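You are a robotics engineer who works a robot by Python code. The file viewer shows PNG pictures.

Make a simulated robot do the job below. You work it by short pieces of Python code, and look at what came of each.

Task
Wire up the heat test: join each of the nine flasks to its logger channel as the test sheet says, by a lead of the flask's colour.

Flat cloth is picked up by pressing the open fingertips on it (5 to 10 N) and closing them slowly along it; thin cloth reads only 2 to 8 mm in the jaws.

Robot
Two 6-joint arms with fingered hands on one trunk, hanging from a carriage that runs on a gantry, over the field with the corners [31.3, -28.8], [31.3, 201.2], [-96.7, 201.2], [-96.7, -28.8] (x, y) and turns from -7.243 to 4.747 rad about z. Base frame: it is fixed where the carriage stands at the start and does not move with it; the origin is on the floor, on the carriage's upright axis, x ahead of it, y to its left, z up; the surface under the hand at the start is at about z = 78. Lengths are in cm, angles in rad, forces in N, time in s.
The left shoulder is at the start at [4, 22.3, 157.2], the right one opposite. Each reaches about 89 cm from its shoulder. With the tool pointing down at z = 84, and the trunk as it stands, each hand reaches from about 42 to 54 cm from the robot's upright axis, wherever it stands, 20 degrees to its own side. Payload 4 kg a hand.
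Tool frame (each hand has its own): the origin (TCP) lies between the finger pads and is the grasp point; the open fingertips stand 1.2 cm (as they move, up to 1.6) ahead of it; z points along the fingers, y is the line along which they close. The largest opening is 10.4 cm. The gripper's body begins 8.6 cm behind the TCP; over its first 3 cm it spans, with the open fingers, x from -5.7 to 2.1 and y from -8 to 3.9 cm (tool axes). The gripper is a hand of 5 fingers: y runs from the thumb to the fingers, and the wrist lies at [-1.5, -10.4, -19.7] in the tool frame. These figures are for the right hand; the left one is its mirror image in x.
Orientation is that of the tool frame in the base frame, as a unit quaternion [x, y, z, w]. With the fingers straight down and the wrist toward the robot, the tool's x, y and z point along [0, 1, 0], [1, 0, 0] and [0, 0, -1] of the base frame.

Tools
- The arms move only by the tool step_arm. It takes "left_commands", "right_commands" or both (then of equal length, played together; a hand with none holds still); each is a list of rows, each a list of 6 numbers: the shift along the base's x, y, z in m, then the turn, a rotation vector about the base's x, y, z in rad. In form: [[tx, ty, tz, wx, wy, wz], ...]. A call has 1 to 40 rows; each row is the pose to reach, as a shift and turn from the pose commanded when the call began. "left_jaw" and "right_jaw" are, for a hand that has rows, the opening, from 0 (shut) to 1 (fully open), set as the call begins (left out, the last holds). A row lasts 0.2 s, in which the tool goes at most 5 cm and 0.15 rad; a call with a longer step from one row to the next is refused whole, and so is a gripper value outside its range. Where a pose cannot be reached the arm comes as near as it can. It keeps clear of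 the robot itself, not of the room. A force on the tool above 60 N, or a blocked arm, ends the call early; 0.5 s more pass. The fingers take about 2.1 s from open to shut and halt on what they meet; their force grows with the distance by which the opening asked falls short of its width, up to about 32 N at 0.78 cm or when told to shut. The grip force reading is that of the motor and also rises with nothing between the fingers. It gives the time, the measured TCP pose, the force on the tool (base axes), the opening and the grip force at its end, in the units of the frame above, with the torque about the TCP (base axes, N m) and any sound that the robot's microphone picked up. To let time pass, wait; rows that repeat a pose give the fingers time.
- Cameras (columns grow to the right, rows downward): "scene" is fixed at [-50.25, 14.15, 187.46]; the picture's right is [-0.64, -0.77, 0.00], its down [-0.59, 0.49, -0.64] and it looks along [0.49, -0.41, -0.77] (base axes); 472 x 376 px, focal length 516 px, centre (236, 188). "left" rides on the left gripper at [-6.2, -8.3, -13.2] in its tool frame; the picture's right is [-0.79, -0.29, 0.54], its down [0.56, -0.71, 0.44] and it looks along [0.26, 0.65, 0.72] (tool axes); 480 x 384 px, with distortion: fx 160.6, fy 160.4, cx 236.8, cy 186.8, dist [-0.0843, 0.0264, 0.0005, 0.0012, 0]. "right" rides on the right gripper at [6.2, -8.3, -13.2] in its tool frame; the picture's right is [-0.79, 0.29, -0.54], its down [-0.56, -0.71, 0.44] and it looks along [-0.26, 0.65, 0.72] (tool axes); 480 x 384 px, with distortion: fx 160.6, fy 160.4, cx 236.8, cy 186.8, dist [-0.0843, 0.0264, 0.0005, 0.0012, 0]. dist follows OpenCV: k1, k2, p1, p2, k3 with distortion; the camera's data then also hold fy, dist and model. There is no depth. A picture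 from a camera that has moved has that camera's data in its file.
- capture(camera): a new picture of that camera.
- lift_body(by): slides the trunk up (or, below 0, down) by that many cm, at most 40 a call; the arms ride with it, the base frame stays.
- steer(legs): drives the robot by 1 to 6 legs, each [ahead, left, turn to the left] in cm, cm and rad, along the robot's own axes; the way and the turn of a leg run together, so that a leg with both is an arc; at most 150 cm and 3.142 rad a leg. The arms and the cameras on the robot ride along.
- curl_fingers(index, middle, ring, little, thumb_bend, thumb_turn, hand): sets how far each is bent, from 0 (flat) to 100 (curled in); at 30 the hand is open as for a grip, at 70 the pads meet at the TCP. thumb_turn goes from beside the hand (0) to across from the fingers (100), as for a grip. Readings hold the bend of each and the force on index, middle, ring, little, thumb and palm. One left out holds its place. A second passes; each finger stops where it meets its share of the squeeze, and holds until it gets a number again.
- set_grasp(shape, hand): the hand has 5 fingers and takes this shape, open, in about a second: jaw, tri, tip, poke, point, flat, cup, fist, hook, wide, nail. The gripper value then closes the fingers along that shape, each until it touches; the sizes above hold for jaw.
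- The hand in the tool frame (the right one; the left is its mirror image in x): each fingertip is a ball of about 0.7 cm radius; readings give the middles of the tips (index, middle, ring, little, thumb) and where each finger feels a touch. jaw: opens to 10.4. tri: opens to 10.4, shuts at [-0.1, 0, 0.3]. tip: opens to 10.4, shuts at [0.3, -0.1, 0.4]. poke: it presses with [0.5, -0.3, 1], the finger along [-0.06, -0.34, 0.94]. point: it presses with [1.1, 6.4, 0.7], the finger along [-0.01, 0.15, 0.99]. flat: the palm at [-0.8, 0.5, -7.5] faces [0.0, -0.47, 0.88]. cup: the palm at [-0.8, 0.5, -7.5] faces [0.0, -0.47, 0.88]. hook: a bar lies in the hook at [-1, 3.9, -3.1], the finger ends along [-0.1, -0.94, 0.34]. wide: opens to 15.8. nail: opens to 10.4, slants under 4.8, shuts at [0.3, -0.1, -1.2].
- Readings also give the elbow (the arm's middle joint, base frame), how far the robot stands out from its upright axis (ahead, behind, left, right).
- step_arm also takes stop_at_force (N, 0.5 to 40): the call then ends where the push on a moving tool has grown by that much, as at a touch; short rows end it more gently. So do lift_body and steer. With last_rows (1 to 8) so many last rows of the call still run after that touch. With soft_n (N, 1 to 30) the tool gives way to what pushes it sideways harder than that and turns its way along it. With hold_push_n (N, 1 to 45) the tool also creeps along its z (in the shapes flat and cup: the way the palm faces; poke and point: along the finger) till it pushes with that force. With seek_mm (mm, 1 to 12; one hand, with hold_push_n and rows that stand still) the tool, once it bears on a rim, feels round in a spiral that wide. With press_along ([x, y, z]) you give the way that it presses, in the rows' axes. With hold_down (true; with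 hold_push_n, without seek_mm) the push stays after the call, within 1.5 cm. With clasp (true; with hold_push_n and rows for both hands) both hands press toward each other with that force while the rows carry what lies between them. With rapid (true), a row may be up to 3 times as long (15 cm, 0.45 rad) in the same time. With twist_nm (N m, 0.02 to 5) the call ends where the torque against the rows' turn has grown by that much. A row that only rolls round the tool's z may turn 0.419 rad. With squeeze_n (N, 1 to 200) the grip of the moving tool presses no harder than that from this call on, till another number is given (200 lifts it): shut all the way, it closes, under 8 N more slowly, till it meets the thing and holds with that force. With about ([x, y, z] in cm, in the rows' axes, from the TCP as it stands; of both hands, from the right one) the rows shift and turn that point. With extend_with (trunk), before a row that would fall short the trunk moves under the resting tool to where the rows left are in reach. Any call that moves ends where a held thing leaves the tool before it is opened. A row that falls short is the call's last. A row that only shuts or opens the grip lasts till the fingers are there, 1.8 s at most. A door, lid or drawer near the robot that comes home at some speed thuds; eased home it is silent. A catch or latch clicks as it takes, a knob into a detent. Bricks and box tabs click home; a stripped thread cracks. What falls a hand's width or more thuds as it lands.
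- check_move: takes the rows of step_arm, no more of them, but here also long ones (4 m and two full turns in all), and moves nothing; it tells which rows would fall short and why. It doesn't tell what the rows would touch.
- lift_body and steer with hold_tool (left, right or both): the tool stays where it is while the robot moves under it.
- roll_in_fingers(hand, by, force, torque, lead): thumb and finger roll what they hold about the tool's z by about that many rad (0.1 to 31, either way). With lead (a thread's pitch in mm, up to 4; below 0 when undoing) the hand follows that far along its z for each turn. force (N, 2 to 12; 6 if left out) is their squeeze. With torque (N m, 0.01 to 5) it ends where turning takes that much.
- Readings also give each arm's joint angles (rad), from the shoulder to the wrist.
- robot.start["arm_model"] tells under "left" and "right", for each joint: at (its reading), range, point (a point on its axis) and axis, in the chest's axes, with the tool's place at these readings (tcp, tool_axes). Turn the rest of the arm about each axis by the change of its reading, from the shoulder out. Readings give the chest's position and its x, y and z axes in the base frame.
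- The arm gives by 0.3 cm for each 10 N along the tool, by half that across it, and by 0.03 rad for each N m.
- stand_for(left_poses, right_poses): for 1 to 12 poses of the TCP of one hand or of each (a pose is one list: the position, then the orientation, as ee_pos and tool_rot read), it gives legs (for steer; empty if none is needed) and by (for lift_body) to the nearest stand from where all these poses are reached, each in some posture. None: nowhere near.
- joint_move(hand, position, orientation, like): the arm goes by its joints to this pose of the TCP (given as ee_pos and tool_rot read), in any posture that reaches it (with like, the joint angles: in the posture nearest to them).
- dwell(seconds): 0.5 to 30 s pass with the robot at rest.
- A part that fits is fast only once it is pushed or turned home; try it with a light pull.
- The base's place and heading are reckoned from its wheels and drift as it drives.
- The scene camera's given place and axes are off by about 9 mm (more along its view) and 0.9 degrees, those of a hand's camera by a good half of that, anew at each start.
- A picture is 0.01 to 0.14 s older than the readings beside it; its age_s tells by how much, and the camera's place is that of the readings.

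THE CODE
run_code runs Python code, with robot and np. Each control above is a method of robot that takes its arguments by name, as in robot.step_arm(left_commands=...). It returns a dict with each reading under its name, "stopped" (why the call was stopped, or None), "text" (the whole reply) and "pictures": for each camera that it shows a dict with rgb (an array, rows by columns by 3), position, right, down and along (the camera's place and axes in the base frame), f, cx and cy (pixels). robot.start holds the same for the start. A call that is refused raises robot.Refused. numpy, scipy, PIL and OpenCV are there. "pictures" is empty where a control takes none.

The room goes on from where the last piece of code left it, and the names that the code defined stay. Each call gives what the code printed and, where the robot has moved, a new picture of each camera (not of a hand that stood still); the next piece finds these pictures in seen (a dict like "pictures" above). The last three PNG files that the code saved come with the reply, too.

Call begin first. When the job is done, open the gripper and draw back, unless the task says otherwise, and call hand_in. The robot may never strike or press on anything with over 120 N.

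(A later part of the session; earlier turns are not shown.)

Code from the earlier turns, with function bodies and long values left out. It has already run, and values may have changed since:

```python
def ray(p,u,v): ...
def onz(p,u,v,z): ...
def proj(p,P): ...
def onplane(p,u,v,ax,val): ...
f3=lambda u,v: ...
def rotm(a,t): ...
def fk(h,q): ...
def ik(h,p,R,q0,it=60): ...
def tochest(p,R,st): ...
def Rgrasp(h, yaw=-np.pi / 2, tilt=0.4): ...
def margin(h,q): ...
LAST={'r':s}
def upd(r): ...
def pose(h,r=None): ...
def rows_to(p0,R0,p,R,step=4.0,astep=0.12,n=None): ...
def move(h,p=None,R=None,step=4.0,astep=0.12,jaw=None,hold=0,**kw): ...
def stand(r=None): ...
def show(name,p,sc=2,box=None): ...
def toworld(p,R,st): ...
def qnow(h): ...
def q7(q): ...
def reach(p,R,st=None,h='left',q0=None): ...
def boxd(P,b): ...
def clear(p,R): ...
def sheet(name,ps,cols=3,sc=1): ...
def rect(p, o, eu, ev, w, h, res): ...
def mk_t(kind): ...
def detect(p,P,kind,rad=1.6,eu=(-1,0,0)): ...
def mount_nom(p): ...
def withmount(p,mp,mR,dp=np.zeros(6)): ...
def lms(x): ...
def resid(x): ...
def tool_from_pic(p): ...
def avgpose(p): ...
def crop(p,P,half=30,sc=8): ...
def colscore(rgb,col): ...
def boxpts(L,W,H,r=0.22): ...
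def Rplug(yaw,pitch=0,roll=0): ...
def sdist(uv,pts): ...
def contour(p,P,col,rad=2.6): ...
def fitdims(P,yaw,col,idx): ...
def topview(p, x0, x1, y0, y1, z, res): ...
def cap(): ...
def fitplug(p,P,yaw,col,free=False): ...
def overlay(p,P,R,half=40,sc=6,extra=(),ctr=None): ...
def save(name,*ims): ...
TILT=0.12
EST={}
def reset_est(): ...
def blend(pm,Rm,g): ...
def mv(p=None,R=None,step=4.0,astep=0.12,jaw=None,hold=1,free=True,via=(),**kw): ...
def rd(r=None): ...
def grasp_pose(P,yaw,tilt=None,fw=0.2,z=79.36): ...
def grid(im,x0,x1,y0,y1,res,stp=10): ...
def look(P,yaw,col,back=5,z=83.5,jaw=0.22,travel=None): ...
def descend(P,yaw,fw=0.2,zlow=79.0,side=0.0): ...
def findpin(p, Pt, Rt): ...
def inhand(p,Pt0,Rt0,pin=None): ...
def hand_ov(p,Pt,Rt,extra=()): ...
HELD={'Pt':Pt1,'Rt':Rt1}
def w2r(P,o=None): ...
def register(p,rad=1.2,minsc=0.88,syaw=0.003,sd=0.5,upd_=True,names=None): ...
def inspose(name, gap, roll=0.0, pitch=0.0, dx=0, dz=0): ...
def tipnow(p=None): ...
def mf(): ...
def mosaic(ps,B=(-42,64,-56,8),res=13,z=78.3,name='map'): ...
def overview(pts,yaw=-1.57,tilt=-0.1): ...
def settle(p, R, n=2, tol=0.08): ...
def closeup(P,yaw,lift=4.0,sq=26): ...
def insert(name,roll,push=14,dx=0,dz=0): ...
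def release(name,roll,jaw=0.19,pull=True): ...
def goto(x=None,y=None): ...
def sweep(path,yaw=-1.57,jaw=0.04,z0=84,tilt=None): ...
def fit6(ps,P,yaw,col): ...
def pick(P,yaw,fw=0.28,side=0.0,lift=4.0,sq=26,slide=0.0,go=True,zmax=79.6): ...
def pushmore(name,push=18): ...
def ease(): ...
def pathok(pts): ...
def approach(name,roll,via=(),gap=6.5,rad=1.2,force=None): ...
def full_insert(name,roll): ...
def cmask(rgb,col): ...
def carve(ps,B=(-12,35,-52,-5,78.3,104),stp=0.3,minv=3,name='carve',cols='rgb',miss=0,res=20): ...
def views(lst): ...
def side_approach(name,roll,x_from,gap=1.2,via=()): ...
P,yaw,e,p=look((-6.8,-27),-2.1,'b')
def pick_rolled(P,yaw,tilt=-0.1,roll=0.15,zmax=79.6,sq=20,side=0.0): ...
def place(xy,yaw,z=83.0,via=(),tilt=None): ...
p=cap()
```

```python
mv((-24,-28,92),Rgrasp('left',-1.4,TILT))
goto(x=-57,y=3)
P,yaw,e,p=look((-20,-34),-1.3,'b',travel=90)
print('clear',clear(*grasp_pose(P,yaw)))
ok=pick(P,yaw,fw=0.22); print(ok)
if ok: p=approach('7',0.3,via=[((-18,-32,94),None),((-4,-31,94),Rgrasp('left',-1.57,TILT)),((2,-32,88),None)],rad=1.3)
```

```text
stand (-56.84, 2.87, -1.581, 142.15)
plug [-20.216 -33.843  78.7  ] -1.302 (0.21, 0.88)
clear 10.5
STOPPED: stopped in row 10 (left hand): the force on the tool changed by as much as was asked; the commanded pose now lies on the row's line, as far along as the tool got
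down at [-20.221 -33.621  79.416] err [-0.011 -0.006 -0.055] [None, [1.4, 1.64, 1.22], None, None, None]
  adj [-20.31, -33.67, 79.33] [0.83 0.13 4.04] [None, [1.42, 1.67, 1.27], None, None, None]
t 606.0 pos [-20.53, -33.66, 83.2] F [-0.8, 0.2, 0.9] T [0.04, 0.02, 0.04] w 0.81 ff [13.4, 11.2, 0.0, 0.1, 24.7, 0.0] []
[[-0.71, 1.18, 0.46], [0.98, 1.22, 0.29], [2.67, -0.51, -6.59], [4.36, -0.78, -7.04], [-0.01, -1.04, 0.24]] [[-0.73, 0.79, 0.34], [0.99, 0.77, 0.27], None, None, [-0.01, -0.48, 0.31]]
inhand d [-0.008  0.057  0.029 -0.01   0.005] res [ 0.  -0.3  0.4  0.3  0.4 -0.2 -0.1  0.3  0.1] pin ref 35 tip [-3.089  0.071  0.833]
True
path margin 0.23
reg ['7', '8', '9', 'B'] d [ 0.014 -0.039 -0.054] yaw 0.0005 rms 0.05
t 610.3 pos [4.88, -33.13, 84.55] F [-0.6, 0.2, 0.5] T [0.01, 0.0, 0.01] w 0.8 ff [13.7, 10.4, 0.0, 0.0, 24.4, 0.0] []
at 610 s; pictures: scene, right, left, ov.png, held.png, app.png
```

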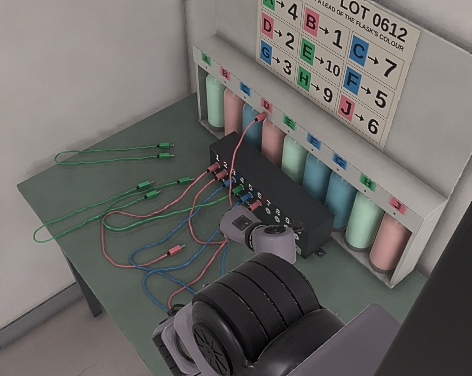

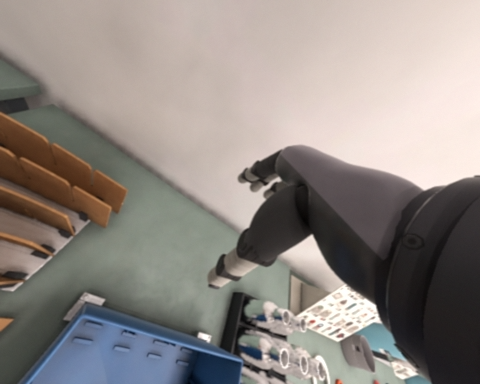

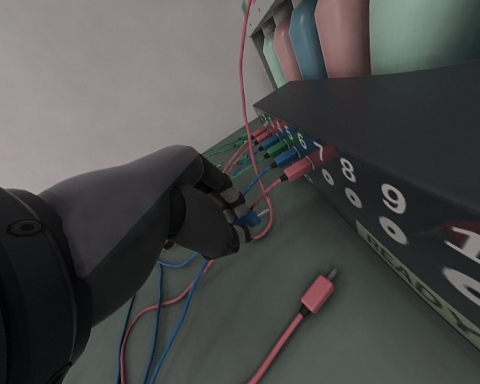

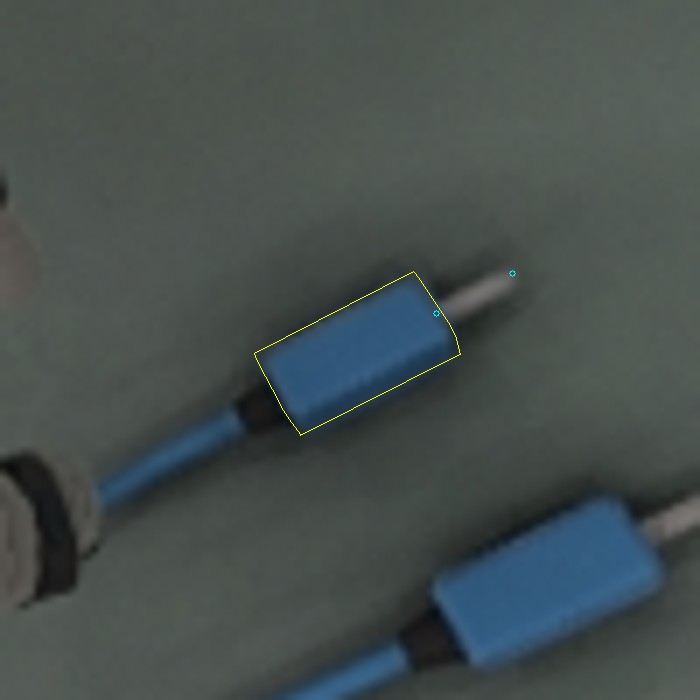

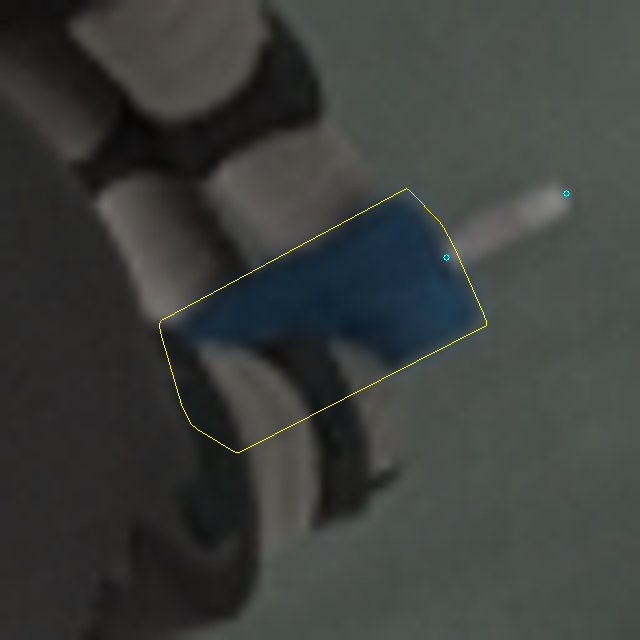

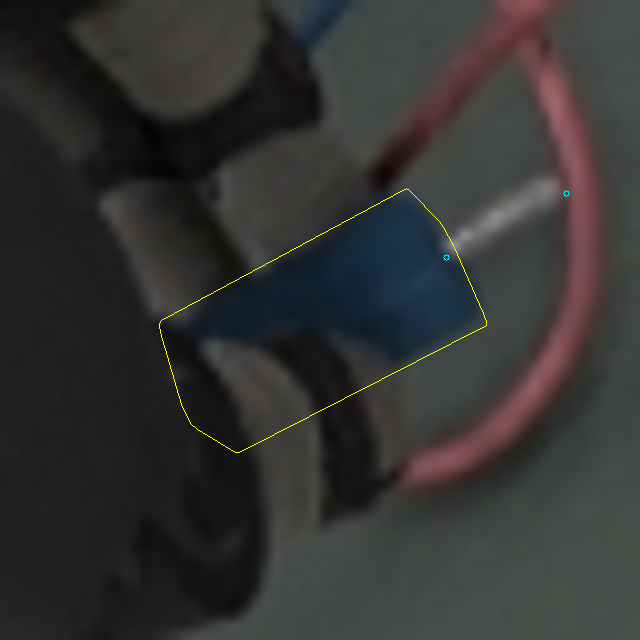

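```python
ok=full_insert('7',0.3)
if ok and release('7',0.3):
    mv((-4,-29,93),Rgrasp('left',-1.57,0.1))
    ps=views((((-20,-27,89),-1.57,0.1),((-10,-15,88),-1.57,0.1),((0,-22,90),-1.57,0.1)))
    mosaic(ps,B=(-38,22,-50,2),res=19)
```

```text
tip-socket [ 0.032  0.577 -0.03 ]
STOPPED: stopped in row 11 (left hand): the force on the tool changed by as much as was asked; the commanded pose now lies on the row's line, as far along as the tool got
touch at [-0.028 -0.47  -0.11 ] [[-0.55, 0.73, 0.35], [0.93, 0.82, 0.32], None, None, [0.07, -0.47, 0.36]]
STOPPED: stopped in row 4 (left hand): it sank and bears again, or is held from two sides; the commanded pose is now the measured one
end at [ 0.008 -1.442  0.042] heard None snap ['heard: snap'] [-0.89  7.73  1.54]
t 620.8 pos [4.97, -41.18, 84.8] F [0.3, 5.4, 0.3] T [0.03, 0.02, -0.02] w 0.79 ff [13.4, 11.2, 0.0, 0.0, 24.2, 0.0] [('heard', 'snap')]
seated True
pull -1.7 moved [-0.02  0.2  -0.08] None
press 7.0 None
t 627.1 pos [5.0, -41.2, 84.66] F [0.4, 0.4, -0.6] T [-0.03, -0.05, -0.03] w 2.05 ff [0.0, 0.0, 0.2, 0.1, 0.0, 0.0] []
reg ['8', '9'] d [0.015 0.    0.031] yaw 0.0004 rms 0.02
at 639 s; pictures: scene, left, seat.png, map.png
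```

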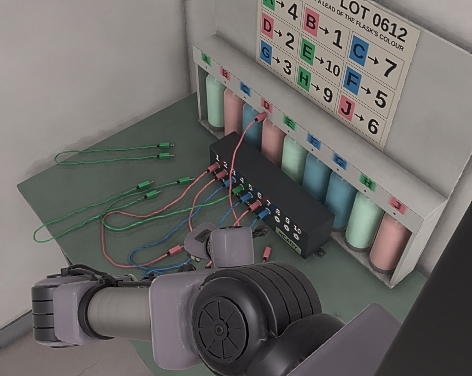

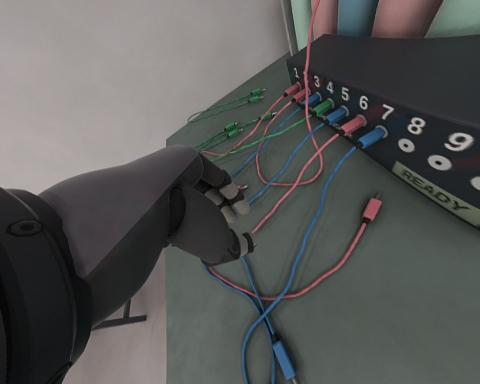

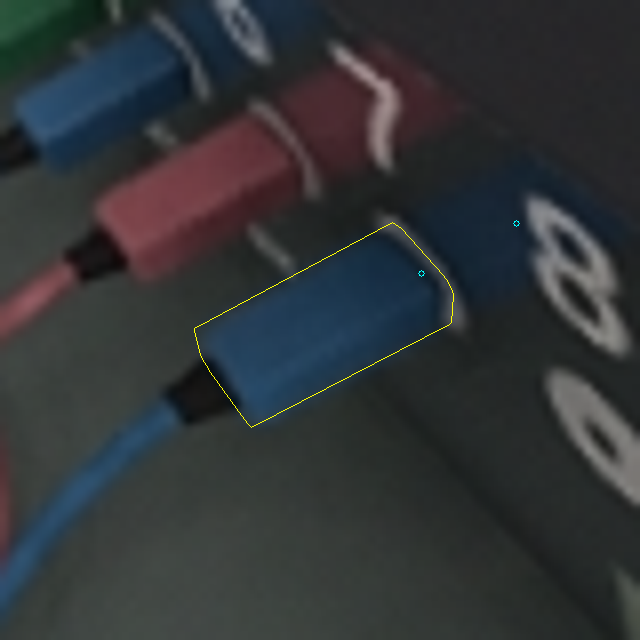

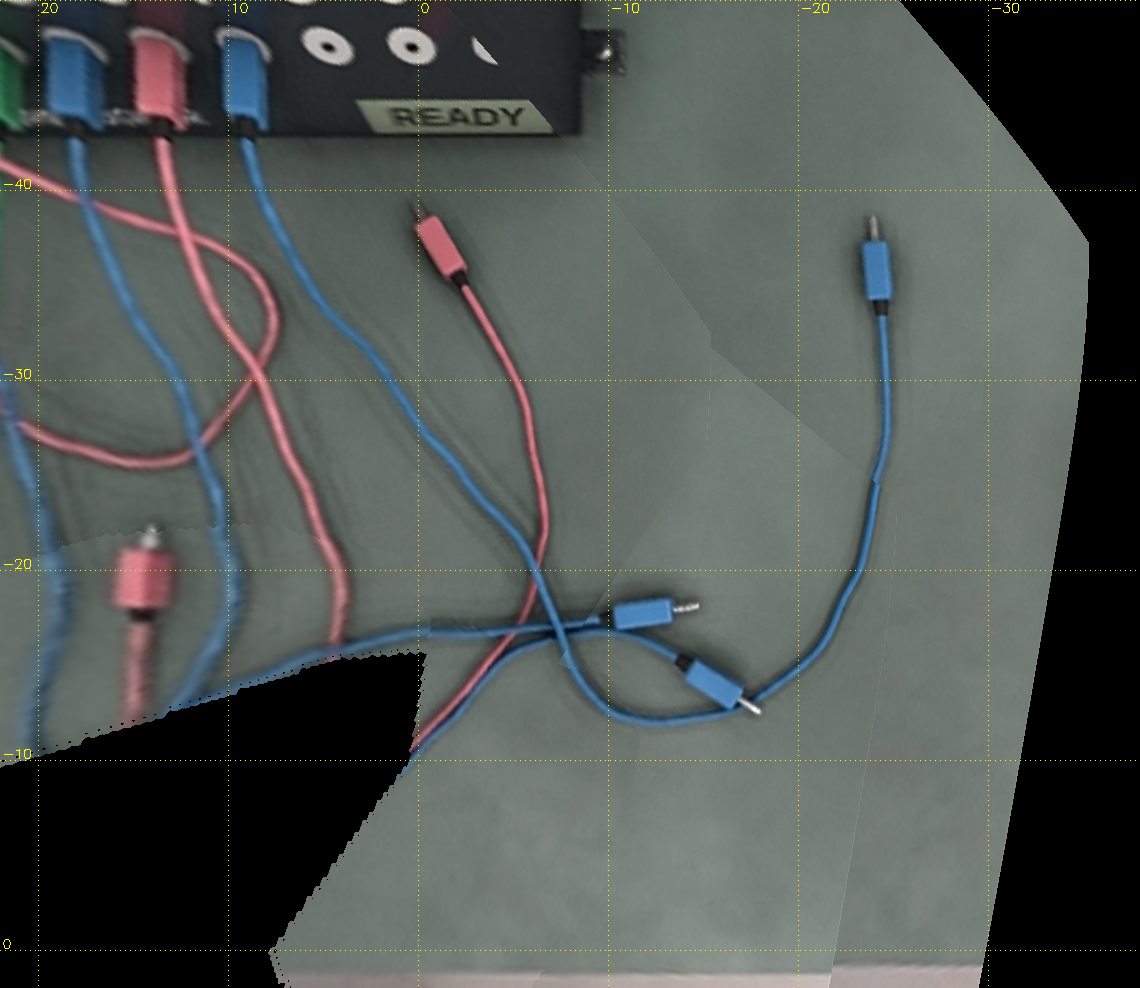

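```python
mv((-12,-28,92),Rgrasp('left',-1.57,TILT))
goto(x=-68,y=6)
P,yaw,e,p=look((-24.1,-35.8),-1.47,'b',travel=90)
ok=pick(P,yaw,fw=0.22); print(ok)
if ok:
    print(pathok([((-28,-30,92),Rgrasp('left',-1.57,TILT)),((-29,-28,98),None)]))
    mv((-29,-28,98),Rgrasp('left',-1.57,TILT),via=[((-28,-30,92),Rgrasp('left',-1.57,TILT))],step=2)
    goto(y=24); rd(); pa=cap(); show('big',pa,2.5)
```

```text
stand (-67.87, 6.04, -1.584, 142.15)
plug [-24.308 -35.595  78.7  ] -1.485 (0.11, 0.88)
STOPPED: stopped in row 10 (left hand): the force on the tool changed by as much as was asked; the commanded pose now lies on the row's line, as far along as the tool got
down at [-24.21  -35.457  79.262] err [-0.078  0.05   0.108] [None, [1.42, 1.47, 1.1], None, None, None]
  adj [-24.27, -35.39, 79.28] [ 0.08 -0.58  2.29] [None, [1.44, 1.63, 1.06], None, None, None]
t 652.5 pos [-24.24, -35.22, 83.27] F [-0.1, 0.6, -0.1] T [-0.03, -0.01, 0.04] w 0.81 ff [12.1, 11.8, 0.0, 0.1, 23.8, 0.0] []
[[-0.55, 0.99, 0.28], [0.96, 0.99, 0.26], [2.74, -0.4, -6.58], [4.38, -0.71, -7.0], [0.03, -1.15, 0.23]] [[-0.72, 0.62, 0.32], [1.11, 0.61, 0.26], None, None, [0.13, -0.68, 0.2]]
inhand d [-0.09   0.028  0.036  0.013  0.007] res [ 0.3 -0.5  0.5  0.3  0.2  0.2 -0.6  0.4  0.2] pin ref 35 tip [-3.068 -0.038  0.874]
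True
0.28
stand (-67.93, 23.98, -1.587, 141.97)
t 656.9 pos [-28.91, -9.94, 97.86] F [-0.5, 0.4, -1.3] T [0.01, 0.03, 0.01] w 0.8 ff [12.1, 11.4, 0.1, 0.0, 23.6, 0.0] []
at 657 s; pictures: scene, right, left, ov.png, held.png, big.png
```

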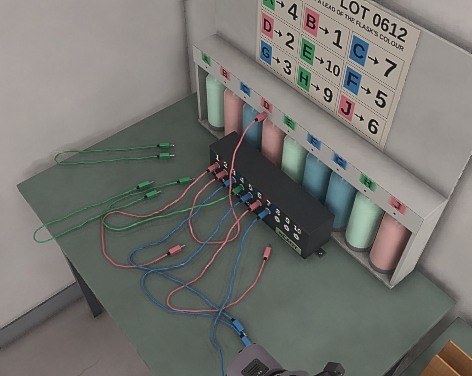

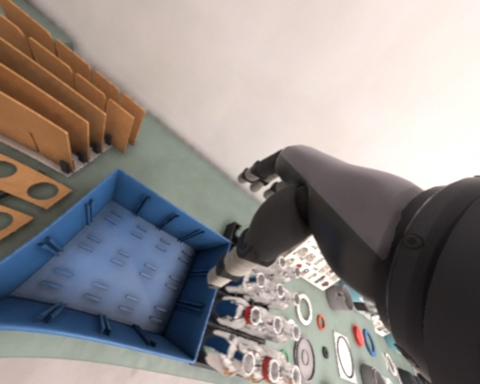

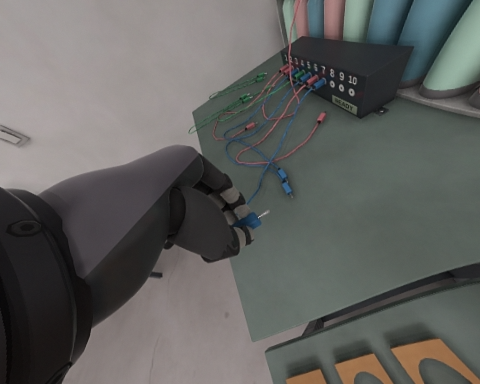

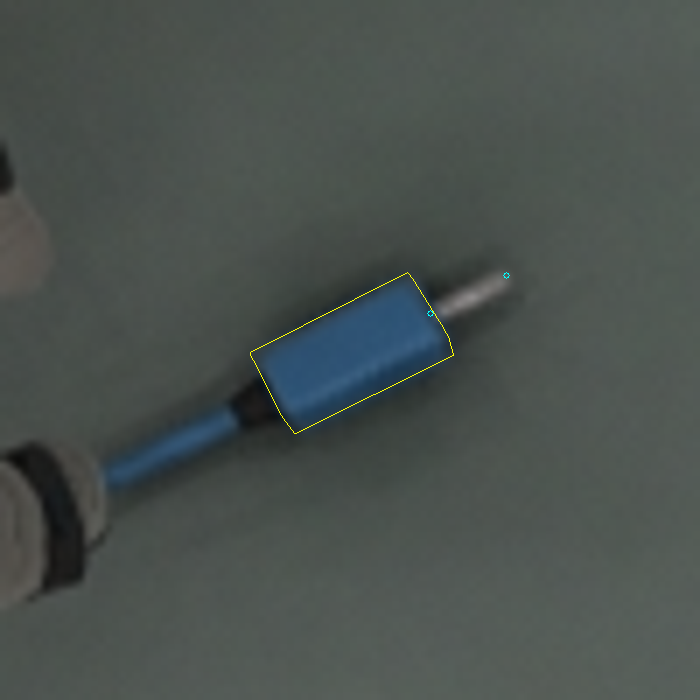

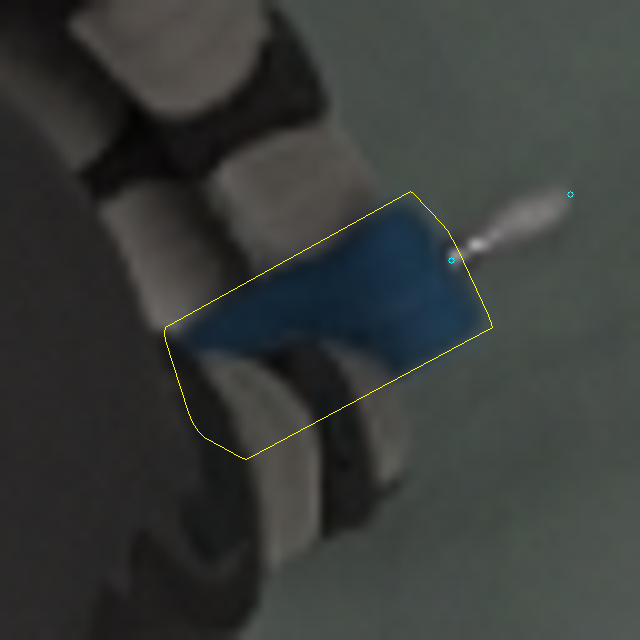

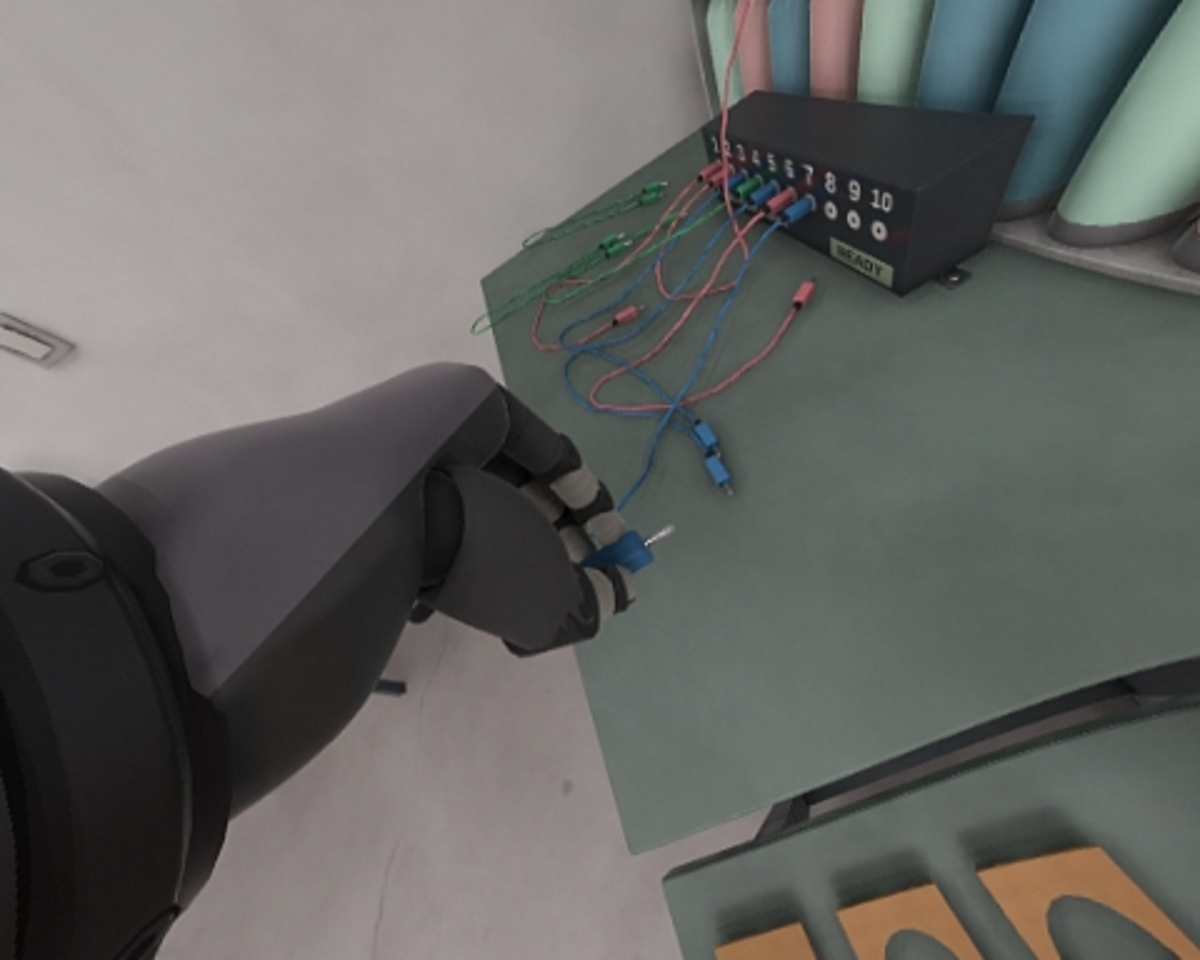

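```python
def lift(by,**kw):
    r=upd(robot.lift_body(by=by,**kw)); reset_est(); return r
print(pathok([((-22,-19,105),None)]))
mv((-22,-19,105),step=2,stop_at_force=3); rd()
lift(12,stop_at_force=3); rd()
goto(x=-42); rd(); sc1=robot.capture(camera='scene')['pictures']['scene']; pa=cap()
goto(x=-18,y=12); rd(); pb=cap()
sheet('ovw',[pa,pb],2,1.9)
```

```text
0.1
t 663.2 pos [-22.01, -19.01, 105.12] F [-0.9, -0.4, -0.3] T [0.0, -0.01, -0.01] w 0.8 ff [12.1, 12.0, 0.0, 0.0, 24.1, 0.1] []
t 671.2 pos [-22.07, -18.93, 116.94] F [-0.2, 0.5, 1.2] T [-0.04, -0.01, -0.02] w 0.8 ff [12.1, 12.0, 0.0, 0.0, 23.9, 0.0] []
stand (-42.0, 23.76, -1.576, 154.15)
t 673.5 pos [4.07, -19.03, 116.98] F [0.2, -0.6, -0.3] T [0.01, 0.01, -0.01] w 0.78 ff [12.0, 11.3, 0.0, 0.0, 23.2, 0.0] []
stand (-17.96, 12.08, -1.575, 153.94)
t 675.8 pos [28.15, -30.54, 116.97] F [0.0, -0.3, -0.8] T [0.03, 0.01, 0.02] w 0.77 ff [11.8, 12.7, 0.0, 0.1, 24.5, 0.0] []
at 676 s; pictures: scene, right, left, ovw.png
```

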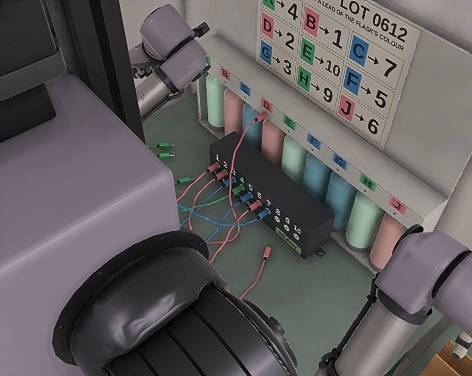

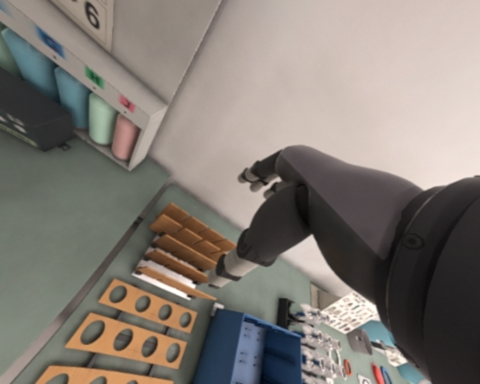

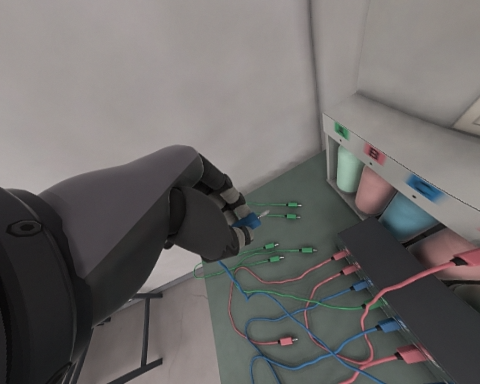

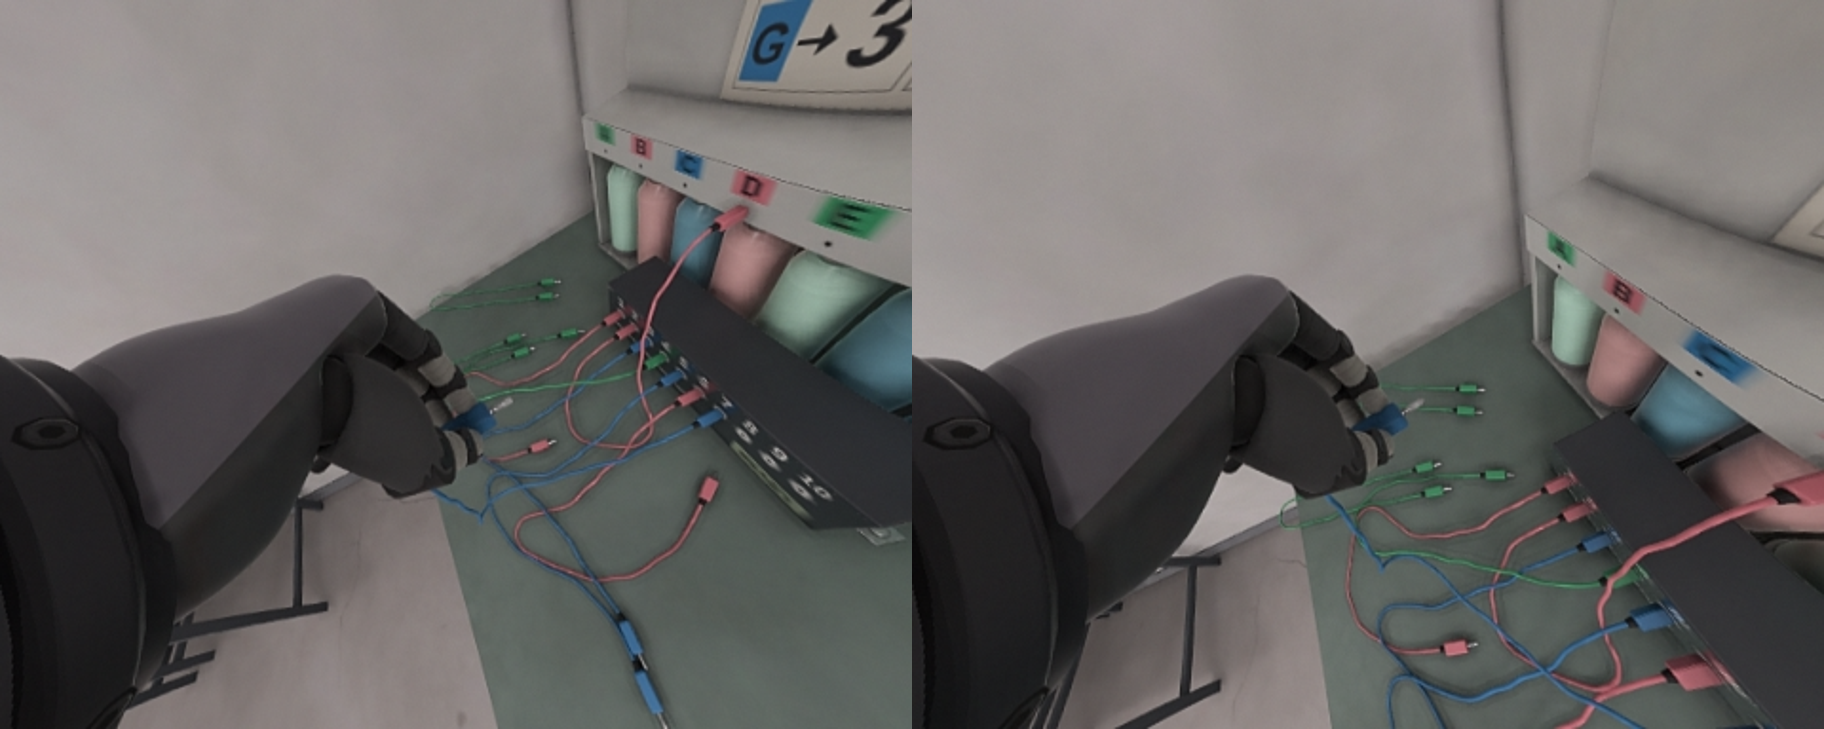

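```python
goto(x=-22,y=5); lift(-9)
p=approach('C',0.0,rad=1.4)
```

```text
stand (-22.03, 4.97, -1.577, 154.03)
path margin 0.15
reg ['C'] d [ 0.061 -0.025  0.002] yaw 0.0004 rms 0.0
t 681.0 pos [26.62, -43.19, 102.38] F [0.0, -0.1, -0.8] T [0.01, 0.04, 0.01] w 0.77 ff [12.4, 12.3, 0.1, 0.0, 24.7, 0.1] []
at 681 s; pictures: scene, right, left, app.png
```

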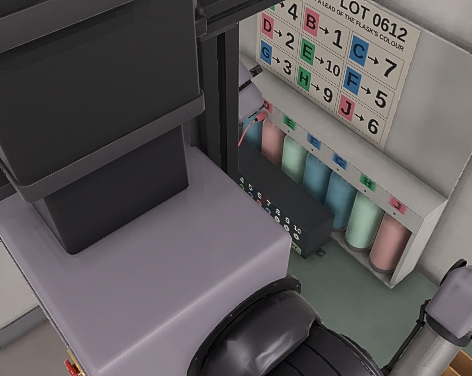

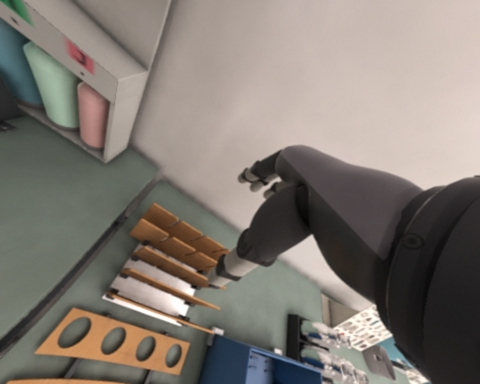

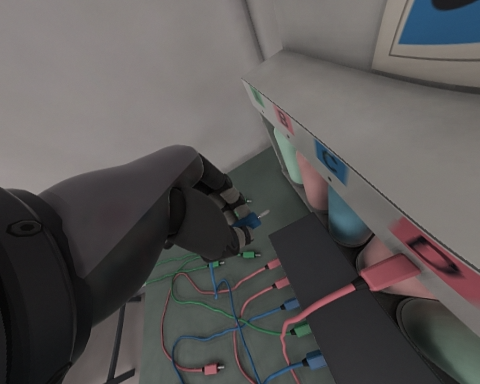

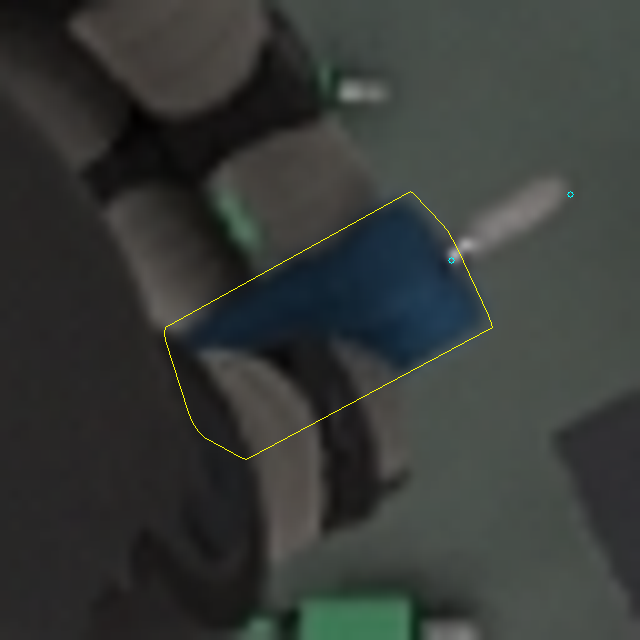

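```python
HELD['Pt'],HELD['Rt']=inhand(p,HELD['Pt'],HELD['Rt'])
mv(*inspose('C',3,0.0),step=1.5,hold=0)
ok=full_insert('C',0.0)
if ok and release('C',0.0):
    ps=[cap()]+views((((32,-33,106),-1.57,0.1),)); sheet('ovw',ps,2,1.9)
```

```text
inhand d [ 0.007  0.007 -0.     0.039 -0.001] res [-0.  -0.1  0.1  0.  -0.8  1.   0.  -0.  -0. ] pin ref 35 tip [-3.071  0.081  0.878]
tip-socket [ 0.111  0.581 -0.033]
STOPPED: stopped in row 12 (left hand): the force on the tool changed by as much as was asked; the commanded pose now lies on the row's line, as far along as the tool got
touch at [ 0.037 -0.535 -0.065] [[-0.59, 0.64, 0.3], [0.99, 0.62, 0.29], None, None, [0.15, -0.63, 0.24]]
STOPPED: stopped in row 4 (left hand): it sank and bears again, or is held from two sides; the commanded pose is now the measured one
end at [ 0.02  -1.477  0.003] heard None snap ['heard: snap'] [-1.26  5.58  1.56]
t 695.4 pos [26.48, -51.16, 102.59] F [0.2, 5.3, 0.7] T [-0.01, 0.02, -0.03] w 0.78 ff [12.7, 10.9, 0.0, 0.1, 24.3, 0.0] [('heard', 'snap')]
seated True
pull -1.8 moved [-0.01  0.01  0.06] None
press 5.2 None
t 701.3 pos [26.61, -51.25, 102.63] F [0.7, 1.4, 0.4] T [-0.03, -0.03, 0.03] w 2.1 ff [1.2, 0.0, 0.0, 0.0, 0.0, 0.1] []
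no landmarks
at 708 s; pictures: scene, left, seat.png, ovw.png
```

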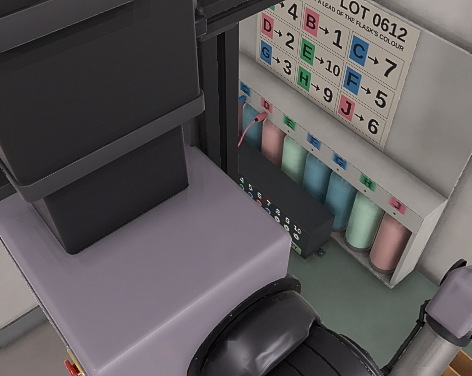

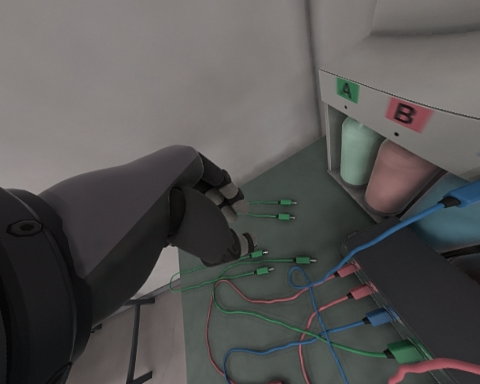

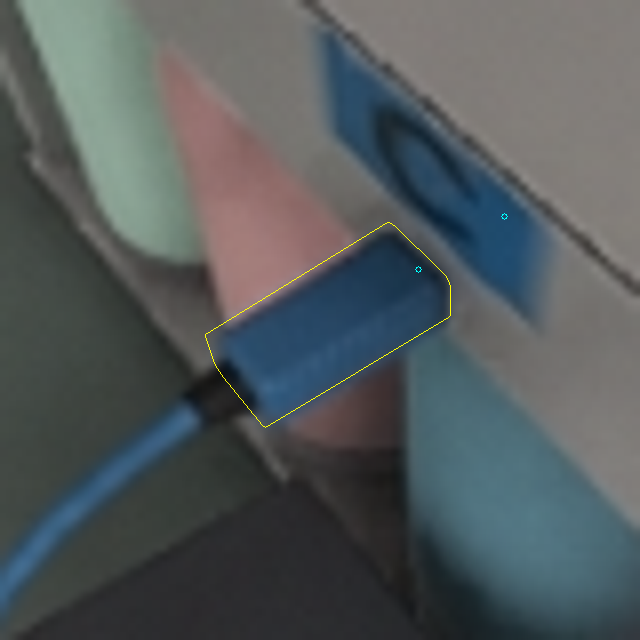

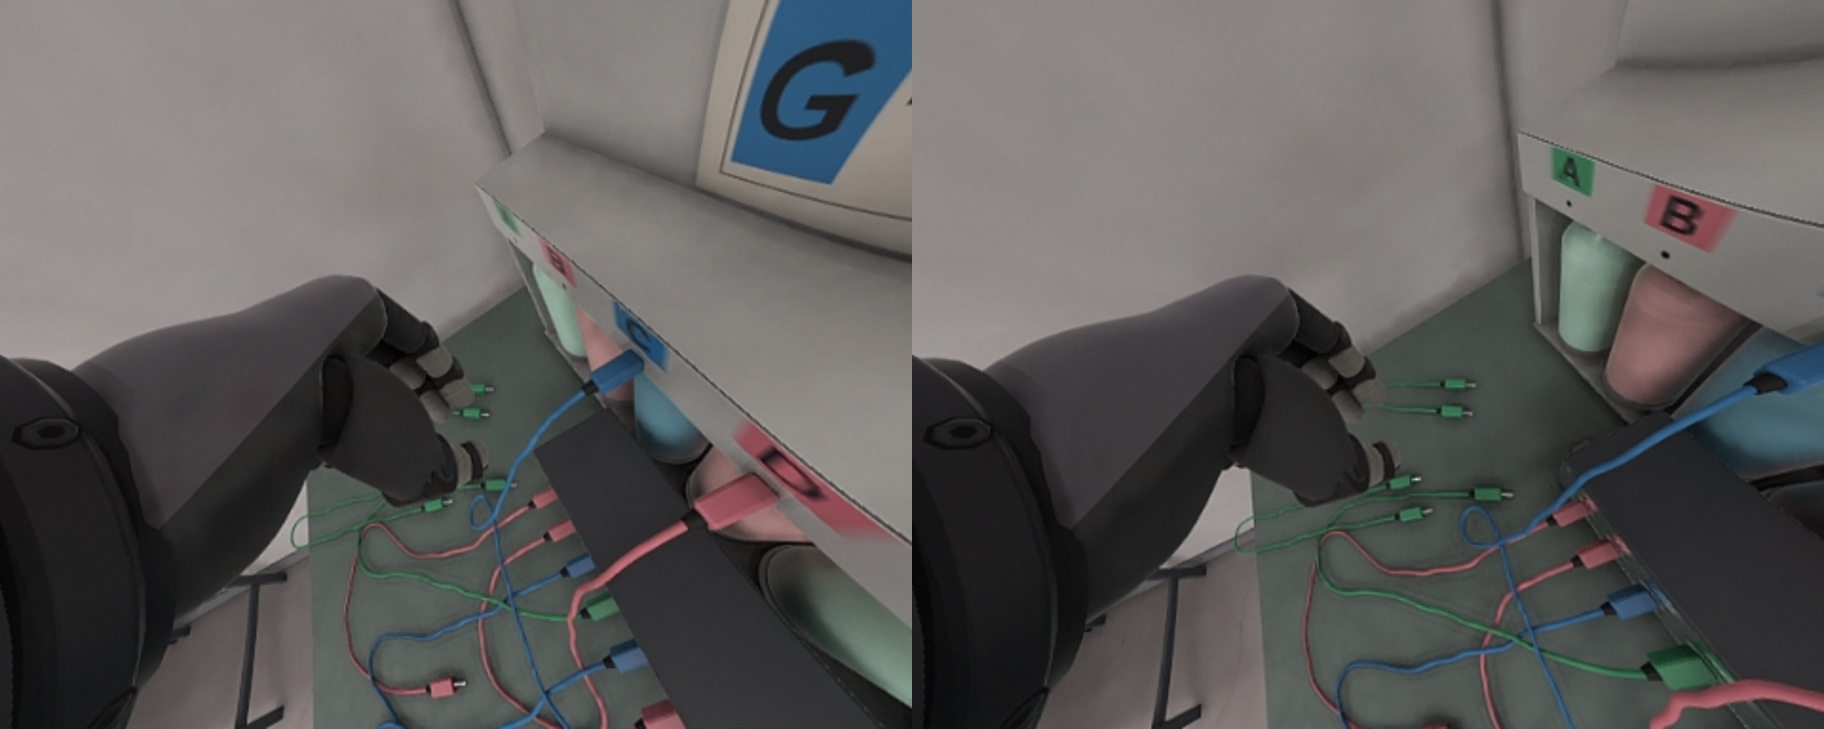

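```python
mv((26,-30,104),Rgrasp('left',-1.57,TILT))
goto(x=-50,y=5); lift(-3)
P,yaw,e,p=look((-1.2,-37),-1.1,'r',travel=92)
print('clear',clear(*grasp_pose(P,yaw)))
```

```text
stand (-50.14, 5.19, -1.576, 145.16)
plug [ -1.406 -36.764  78.7  ] -1.023 (0.14, 0.9)
clear 2.4
at 715 s; pictures: scene, right, left, ov.png
```

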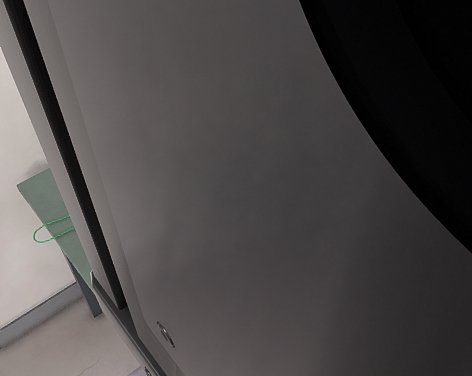

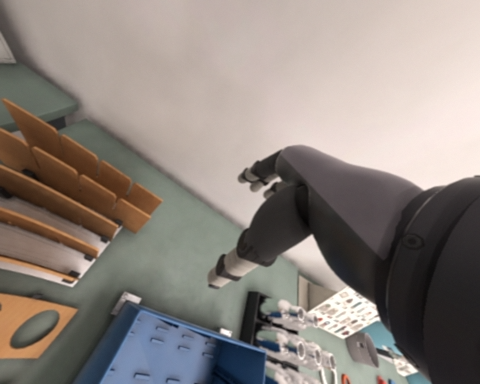

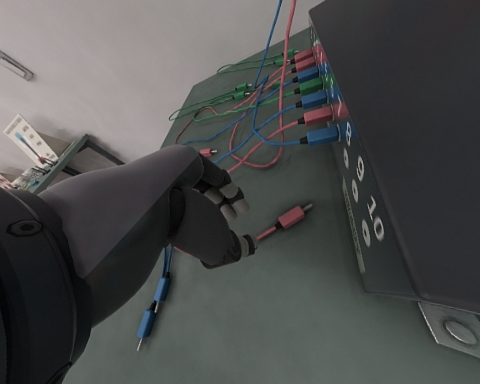

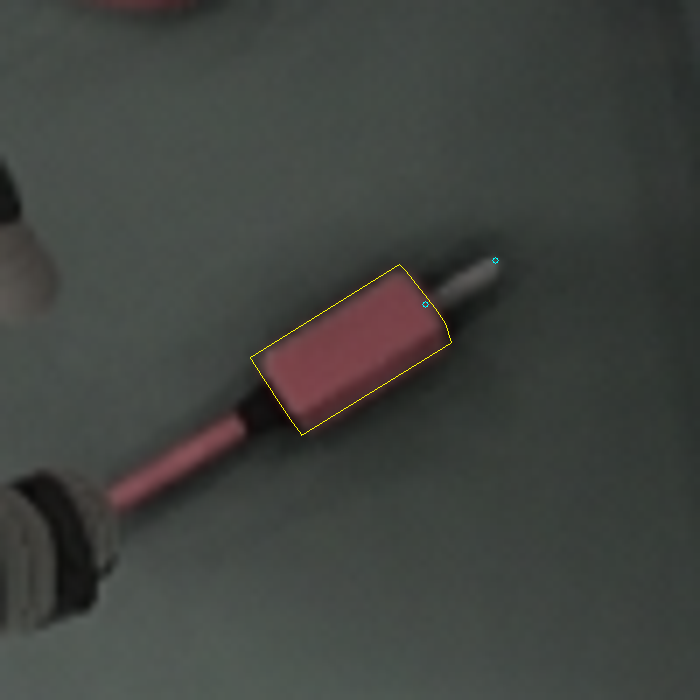

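```python
ok=pick(P,yaw,fw=0.2); print(ok)
if LAST['r']['left_finger forces'][4]>10:
    place((-13,-35.5),-1.7,z=83)
    mv((-10,-26,88),Rgrasp('left',-1.6,0.1),hold=2); p=cap(); mosaic([p],B=(-30,15,-48,-8),res=20)
```

```text
STOPPED: stopped in row 9 (left hand): the force on the tool changed by as much as was asked; the commanded pose now lies on the row's line, as far along as the tool got
down at [ -1.409 -36.462  79.287] err [0.068 0.094 0.066] [None, [1.41, 1.61, 1.22], None, None, None]
t 721.8 pos [-1.37, -36.39, 83.33] F [0.6, 0.0, 1.0] T [0.03, -0.03, -0.02] w 0.68 ff [13.4, 12.1, 0.0, 0.0, 25.4, 0.0] []
[[-0.6, 1.08, 0.39], [0.96, 1.0, 0.33], [2.65, -0.48, -6.48], [4.34, -0.84, -6.99], [0.04, -1.12, 0.16]] [[-0.63, 0.6, 0.48], [0.96, 0.59, 0.24], None, None, [0.01, -0.69, 0.29]]
inhand d [ 0.044  0.157  0.038  0.025 -0.002] res [-0.2 -1.3  1.   0.4 -0.6  0.6  0.3  0.4 -0.1] pin ref 27 tip [-3.045  0.059  0.935]
True
margin 0.41
STOPPED: stopped in row 7 (left hand): the force on the tool changed by as much as was asked; the commanded pose now lies on the row's line, as far along as the tool got
t 726.8 pos [-12.96, -35.64, 79.18] F [0.3, 0.2, 0.6] T [0.01, 0.02, 0.0] w 0.69 ff [13.8, 12.1, 0.1, 0.1, 25.8, 0.0] []
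at 732 s; pictures: scene, left, held.png, map.png
```

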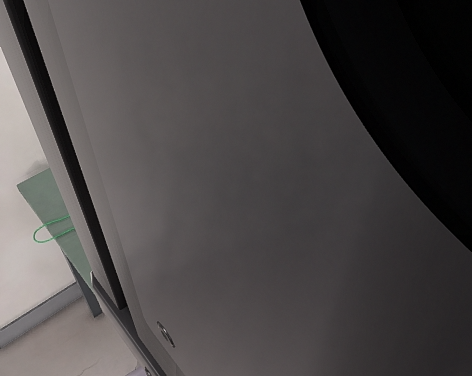

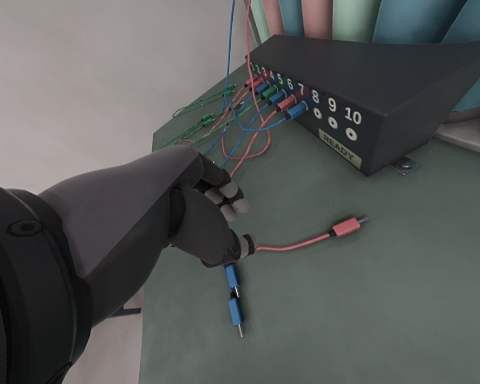

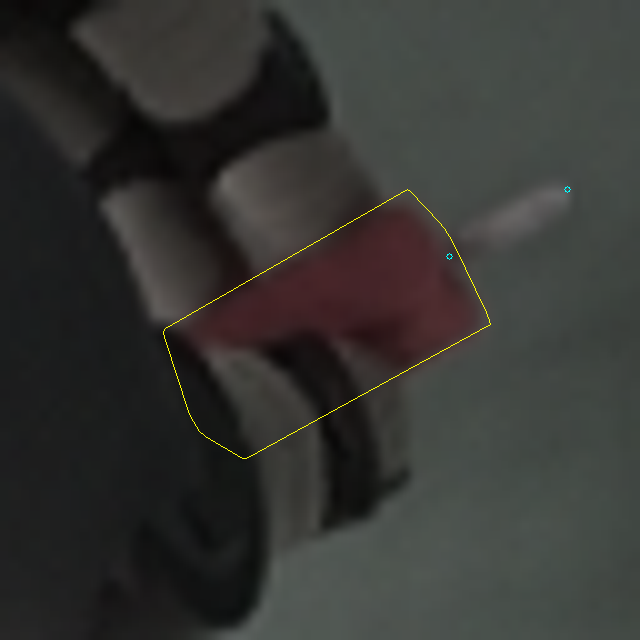

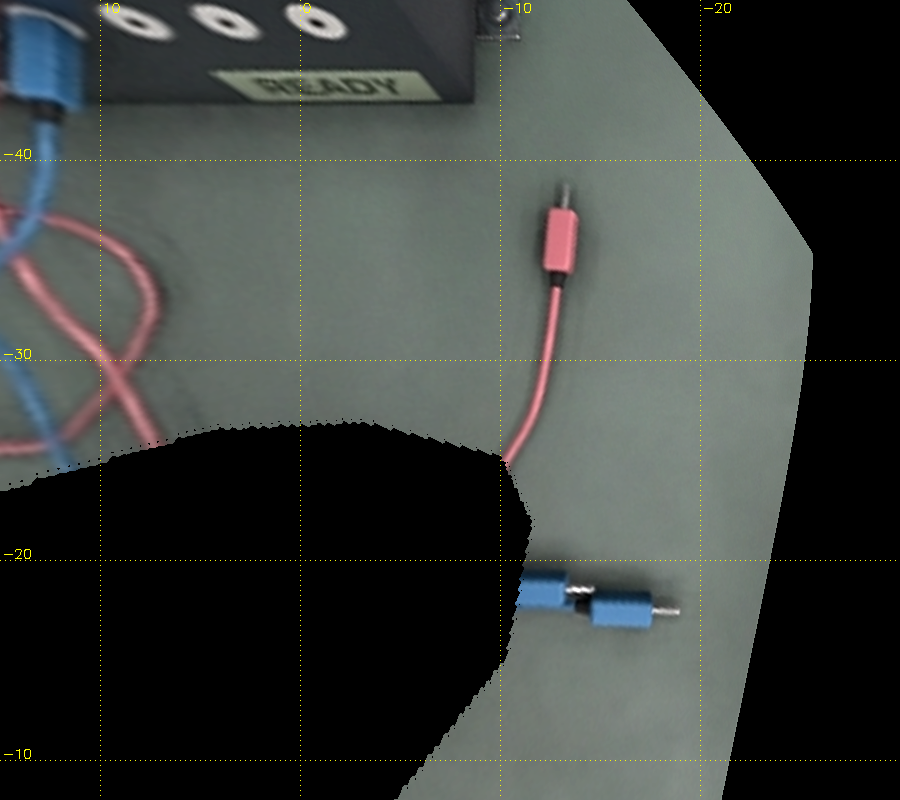

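```python
mv((0,-20,96),Rgrasp('left',-1.57,TILT),via=[((-8,-22,93),None)]) if pathok([((-8,-22,93),None),((0,-20,96),Rgrasp('left',-1.57,TILT))])>0.08 else mv((-6,-24,95),Rgrasp('left',-1.57,TILT))
print(pose('left')[0],qnow('left'))
goto(y=14); goto(x=-14)
ps=views((((42,-20,90),-1.57,0.1),((48,-26,90),-1.57,0.1),((42,-5,87),-1.57,0.1),((30,-8,88),-1.57,0.1)))
mosaic(ps,B=(10,62,-48,8),res=20)
```

```text
[  0.15 -19.93  96.03] [-0.681  0.735  2.152 -0.072 -1.548  2.082]
stand (-50.03, 14.0, -1.583, 142.52)
stand (-14.36, 13.86, -1.588, 142.57)
at 743 s; pictures: scene, right, left, map.png
```

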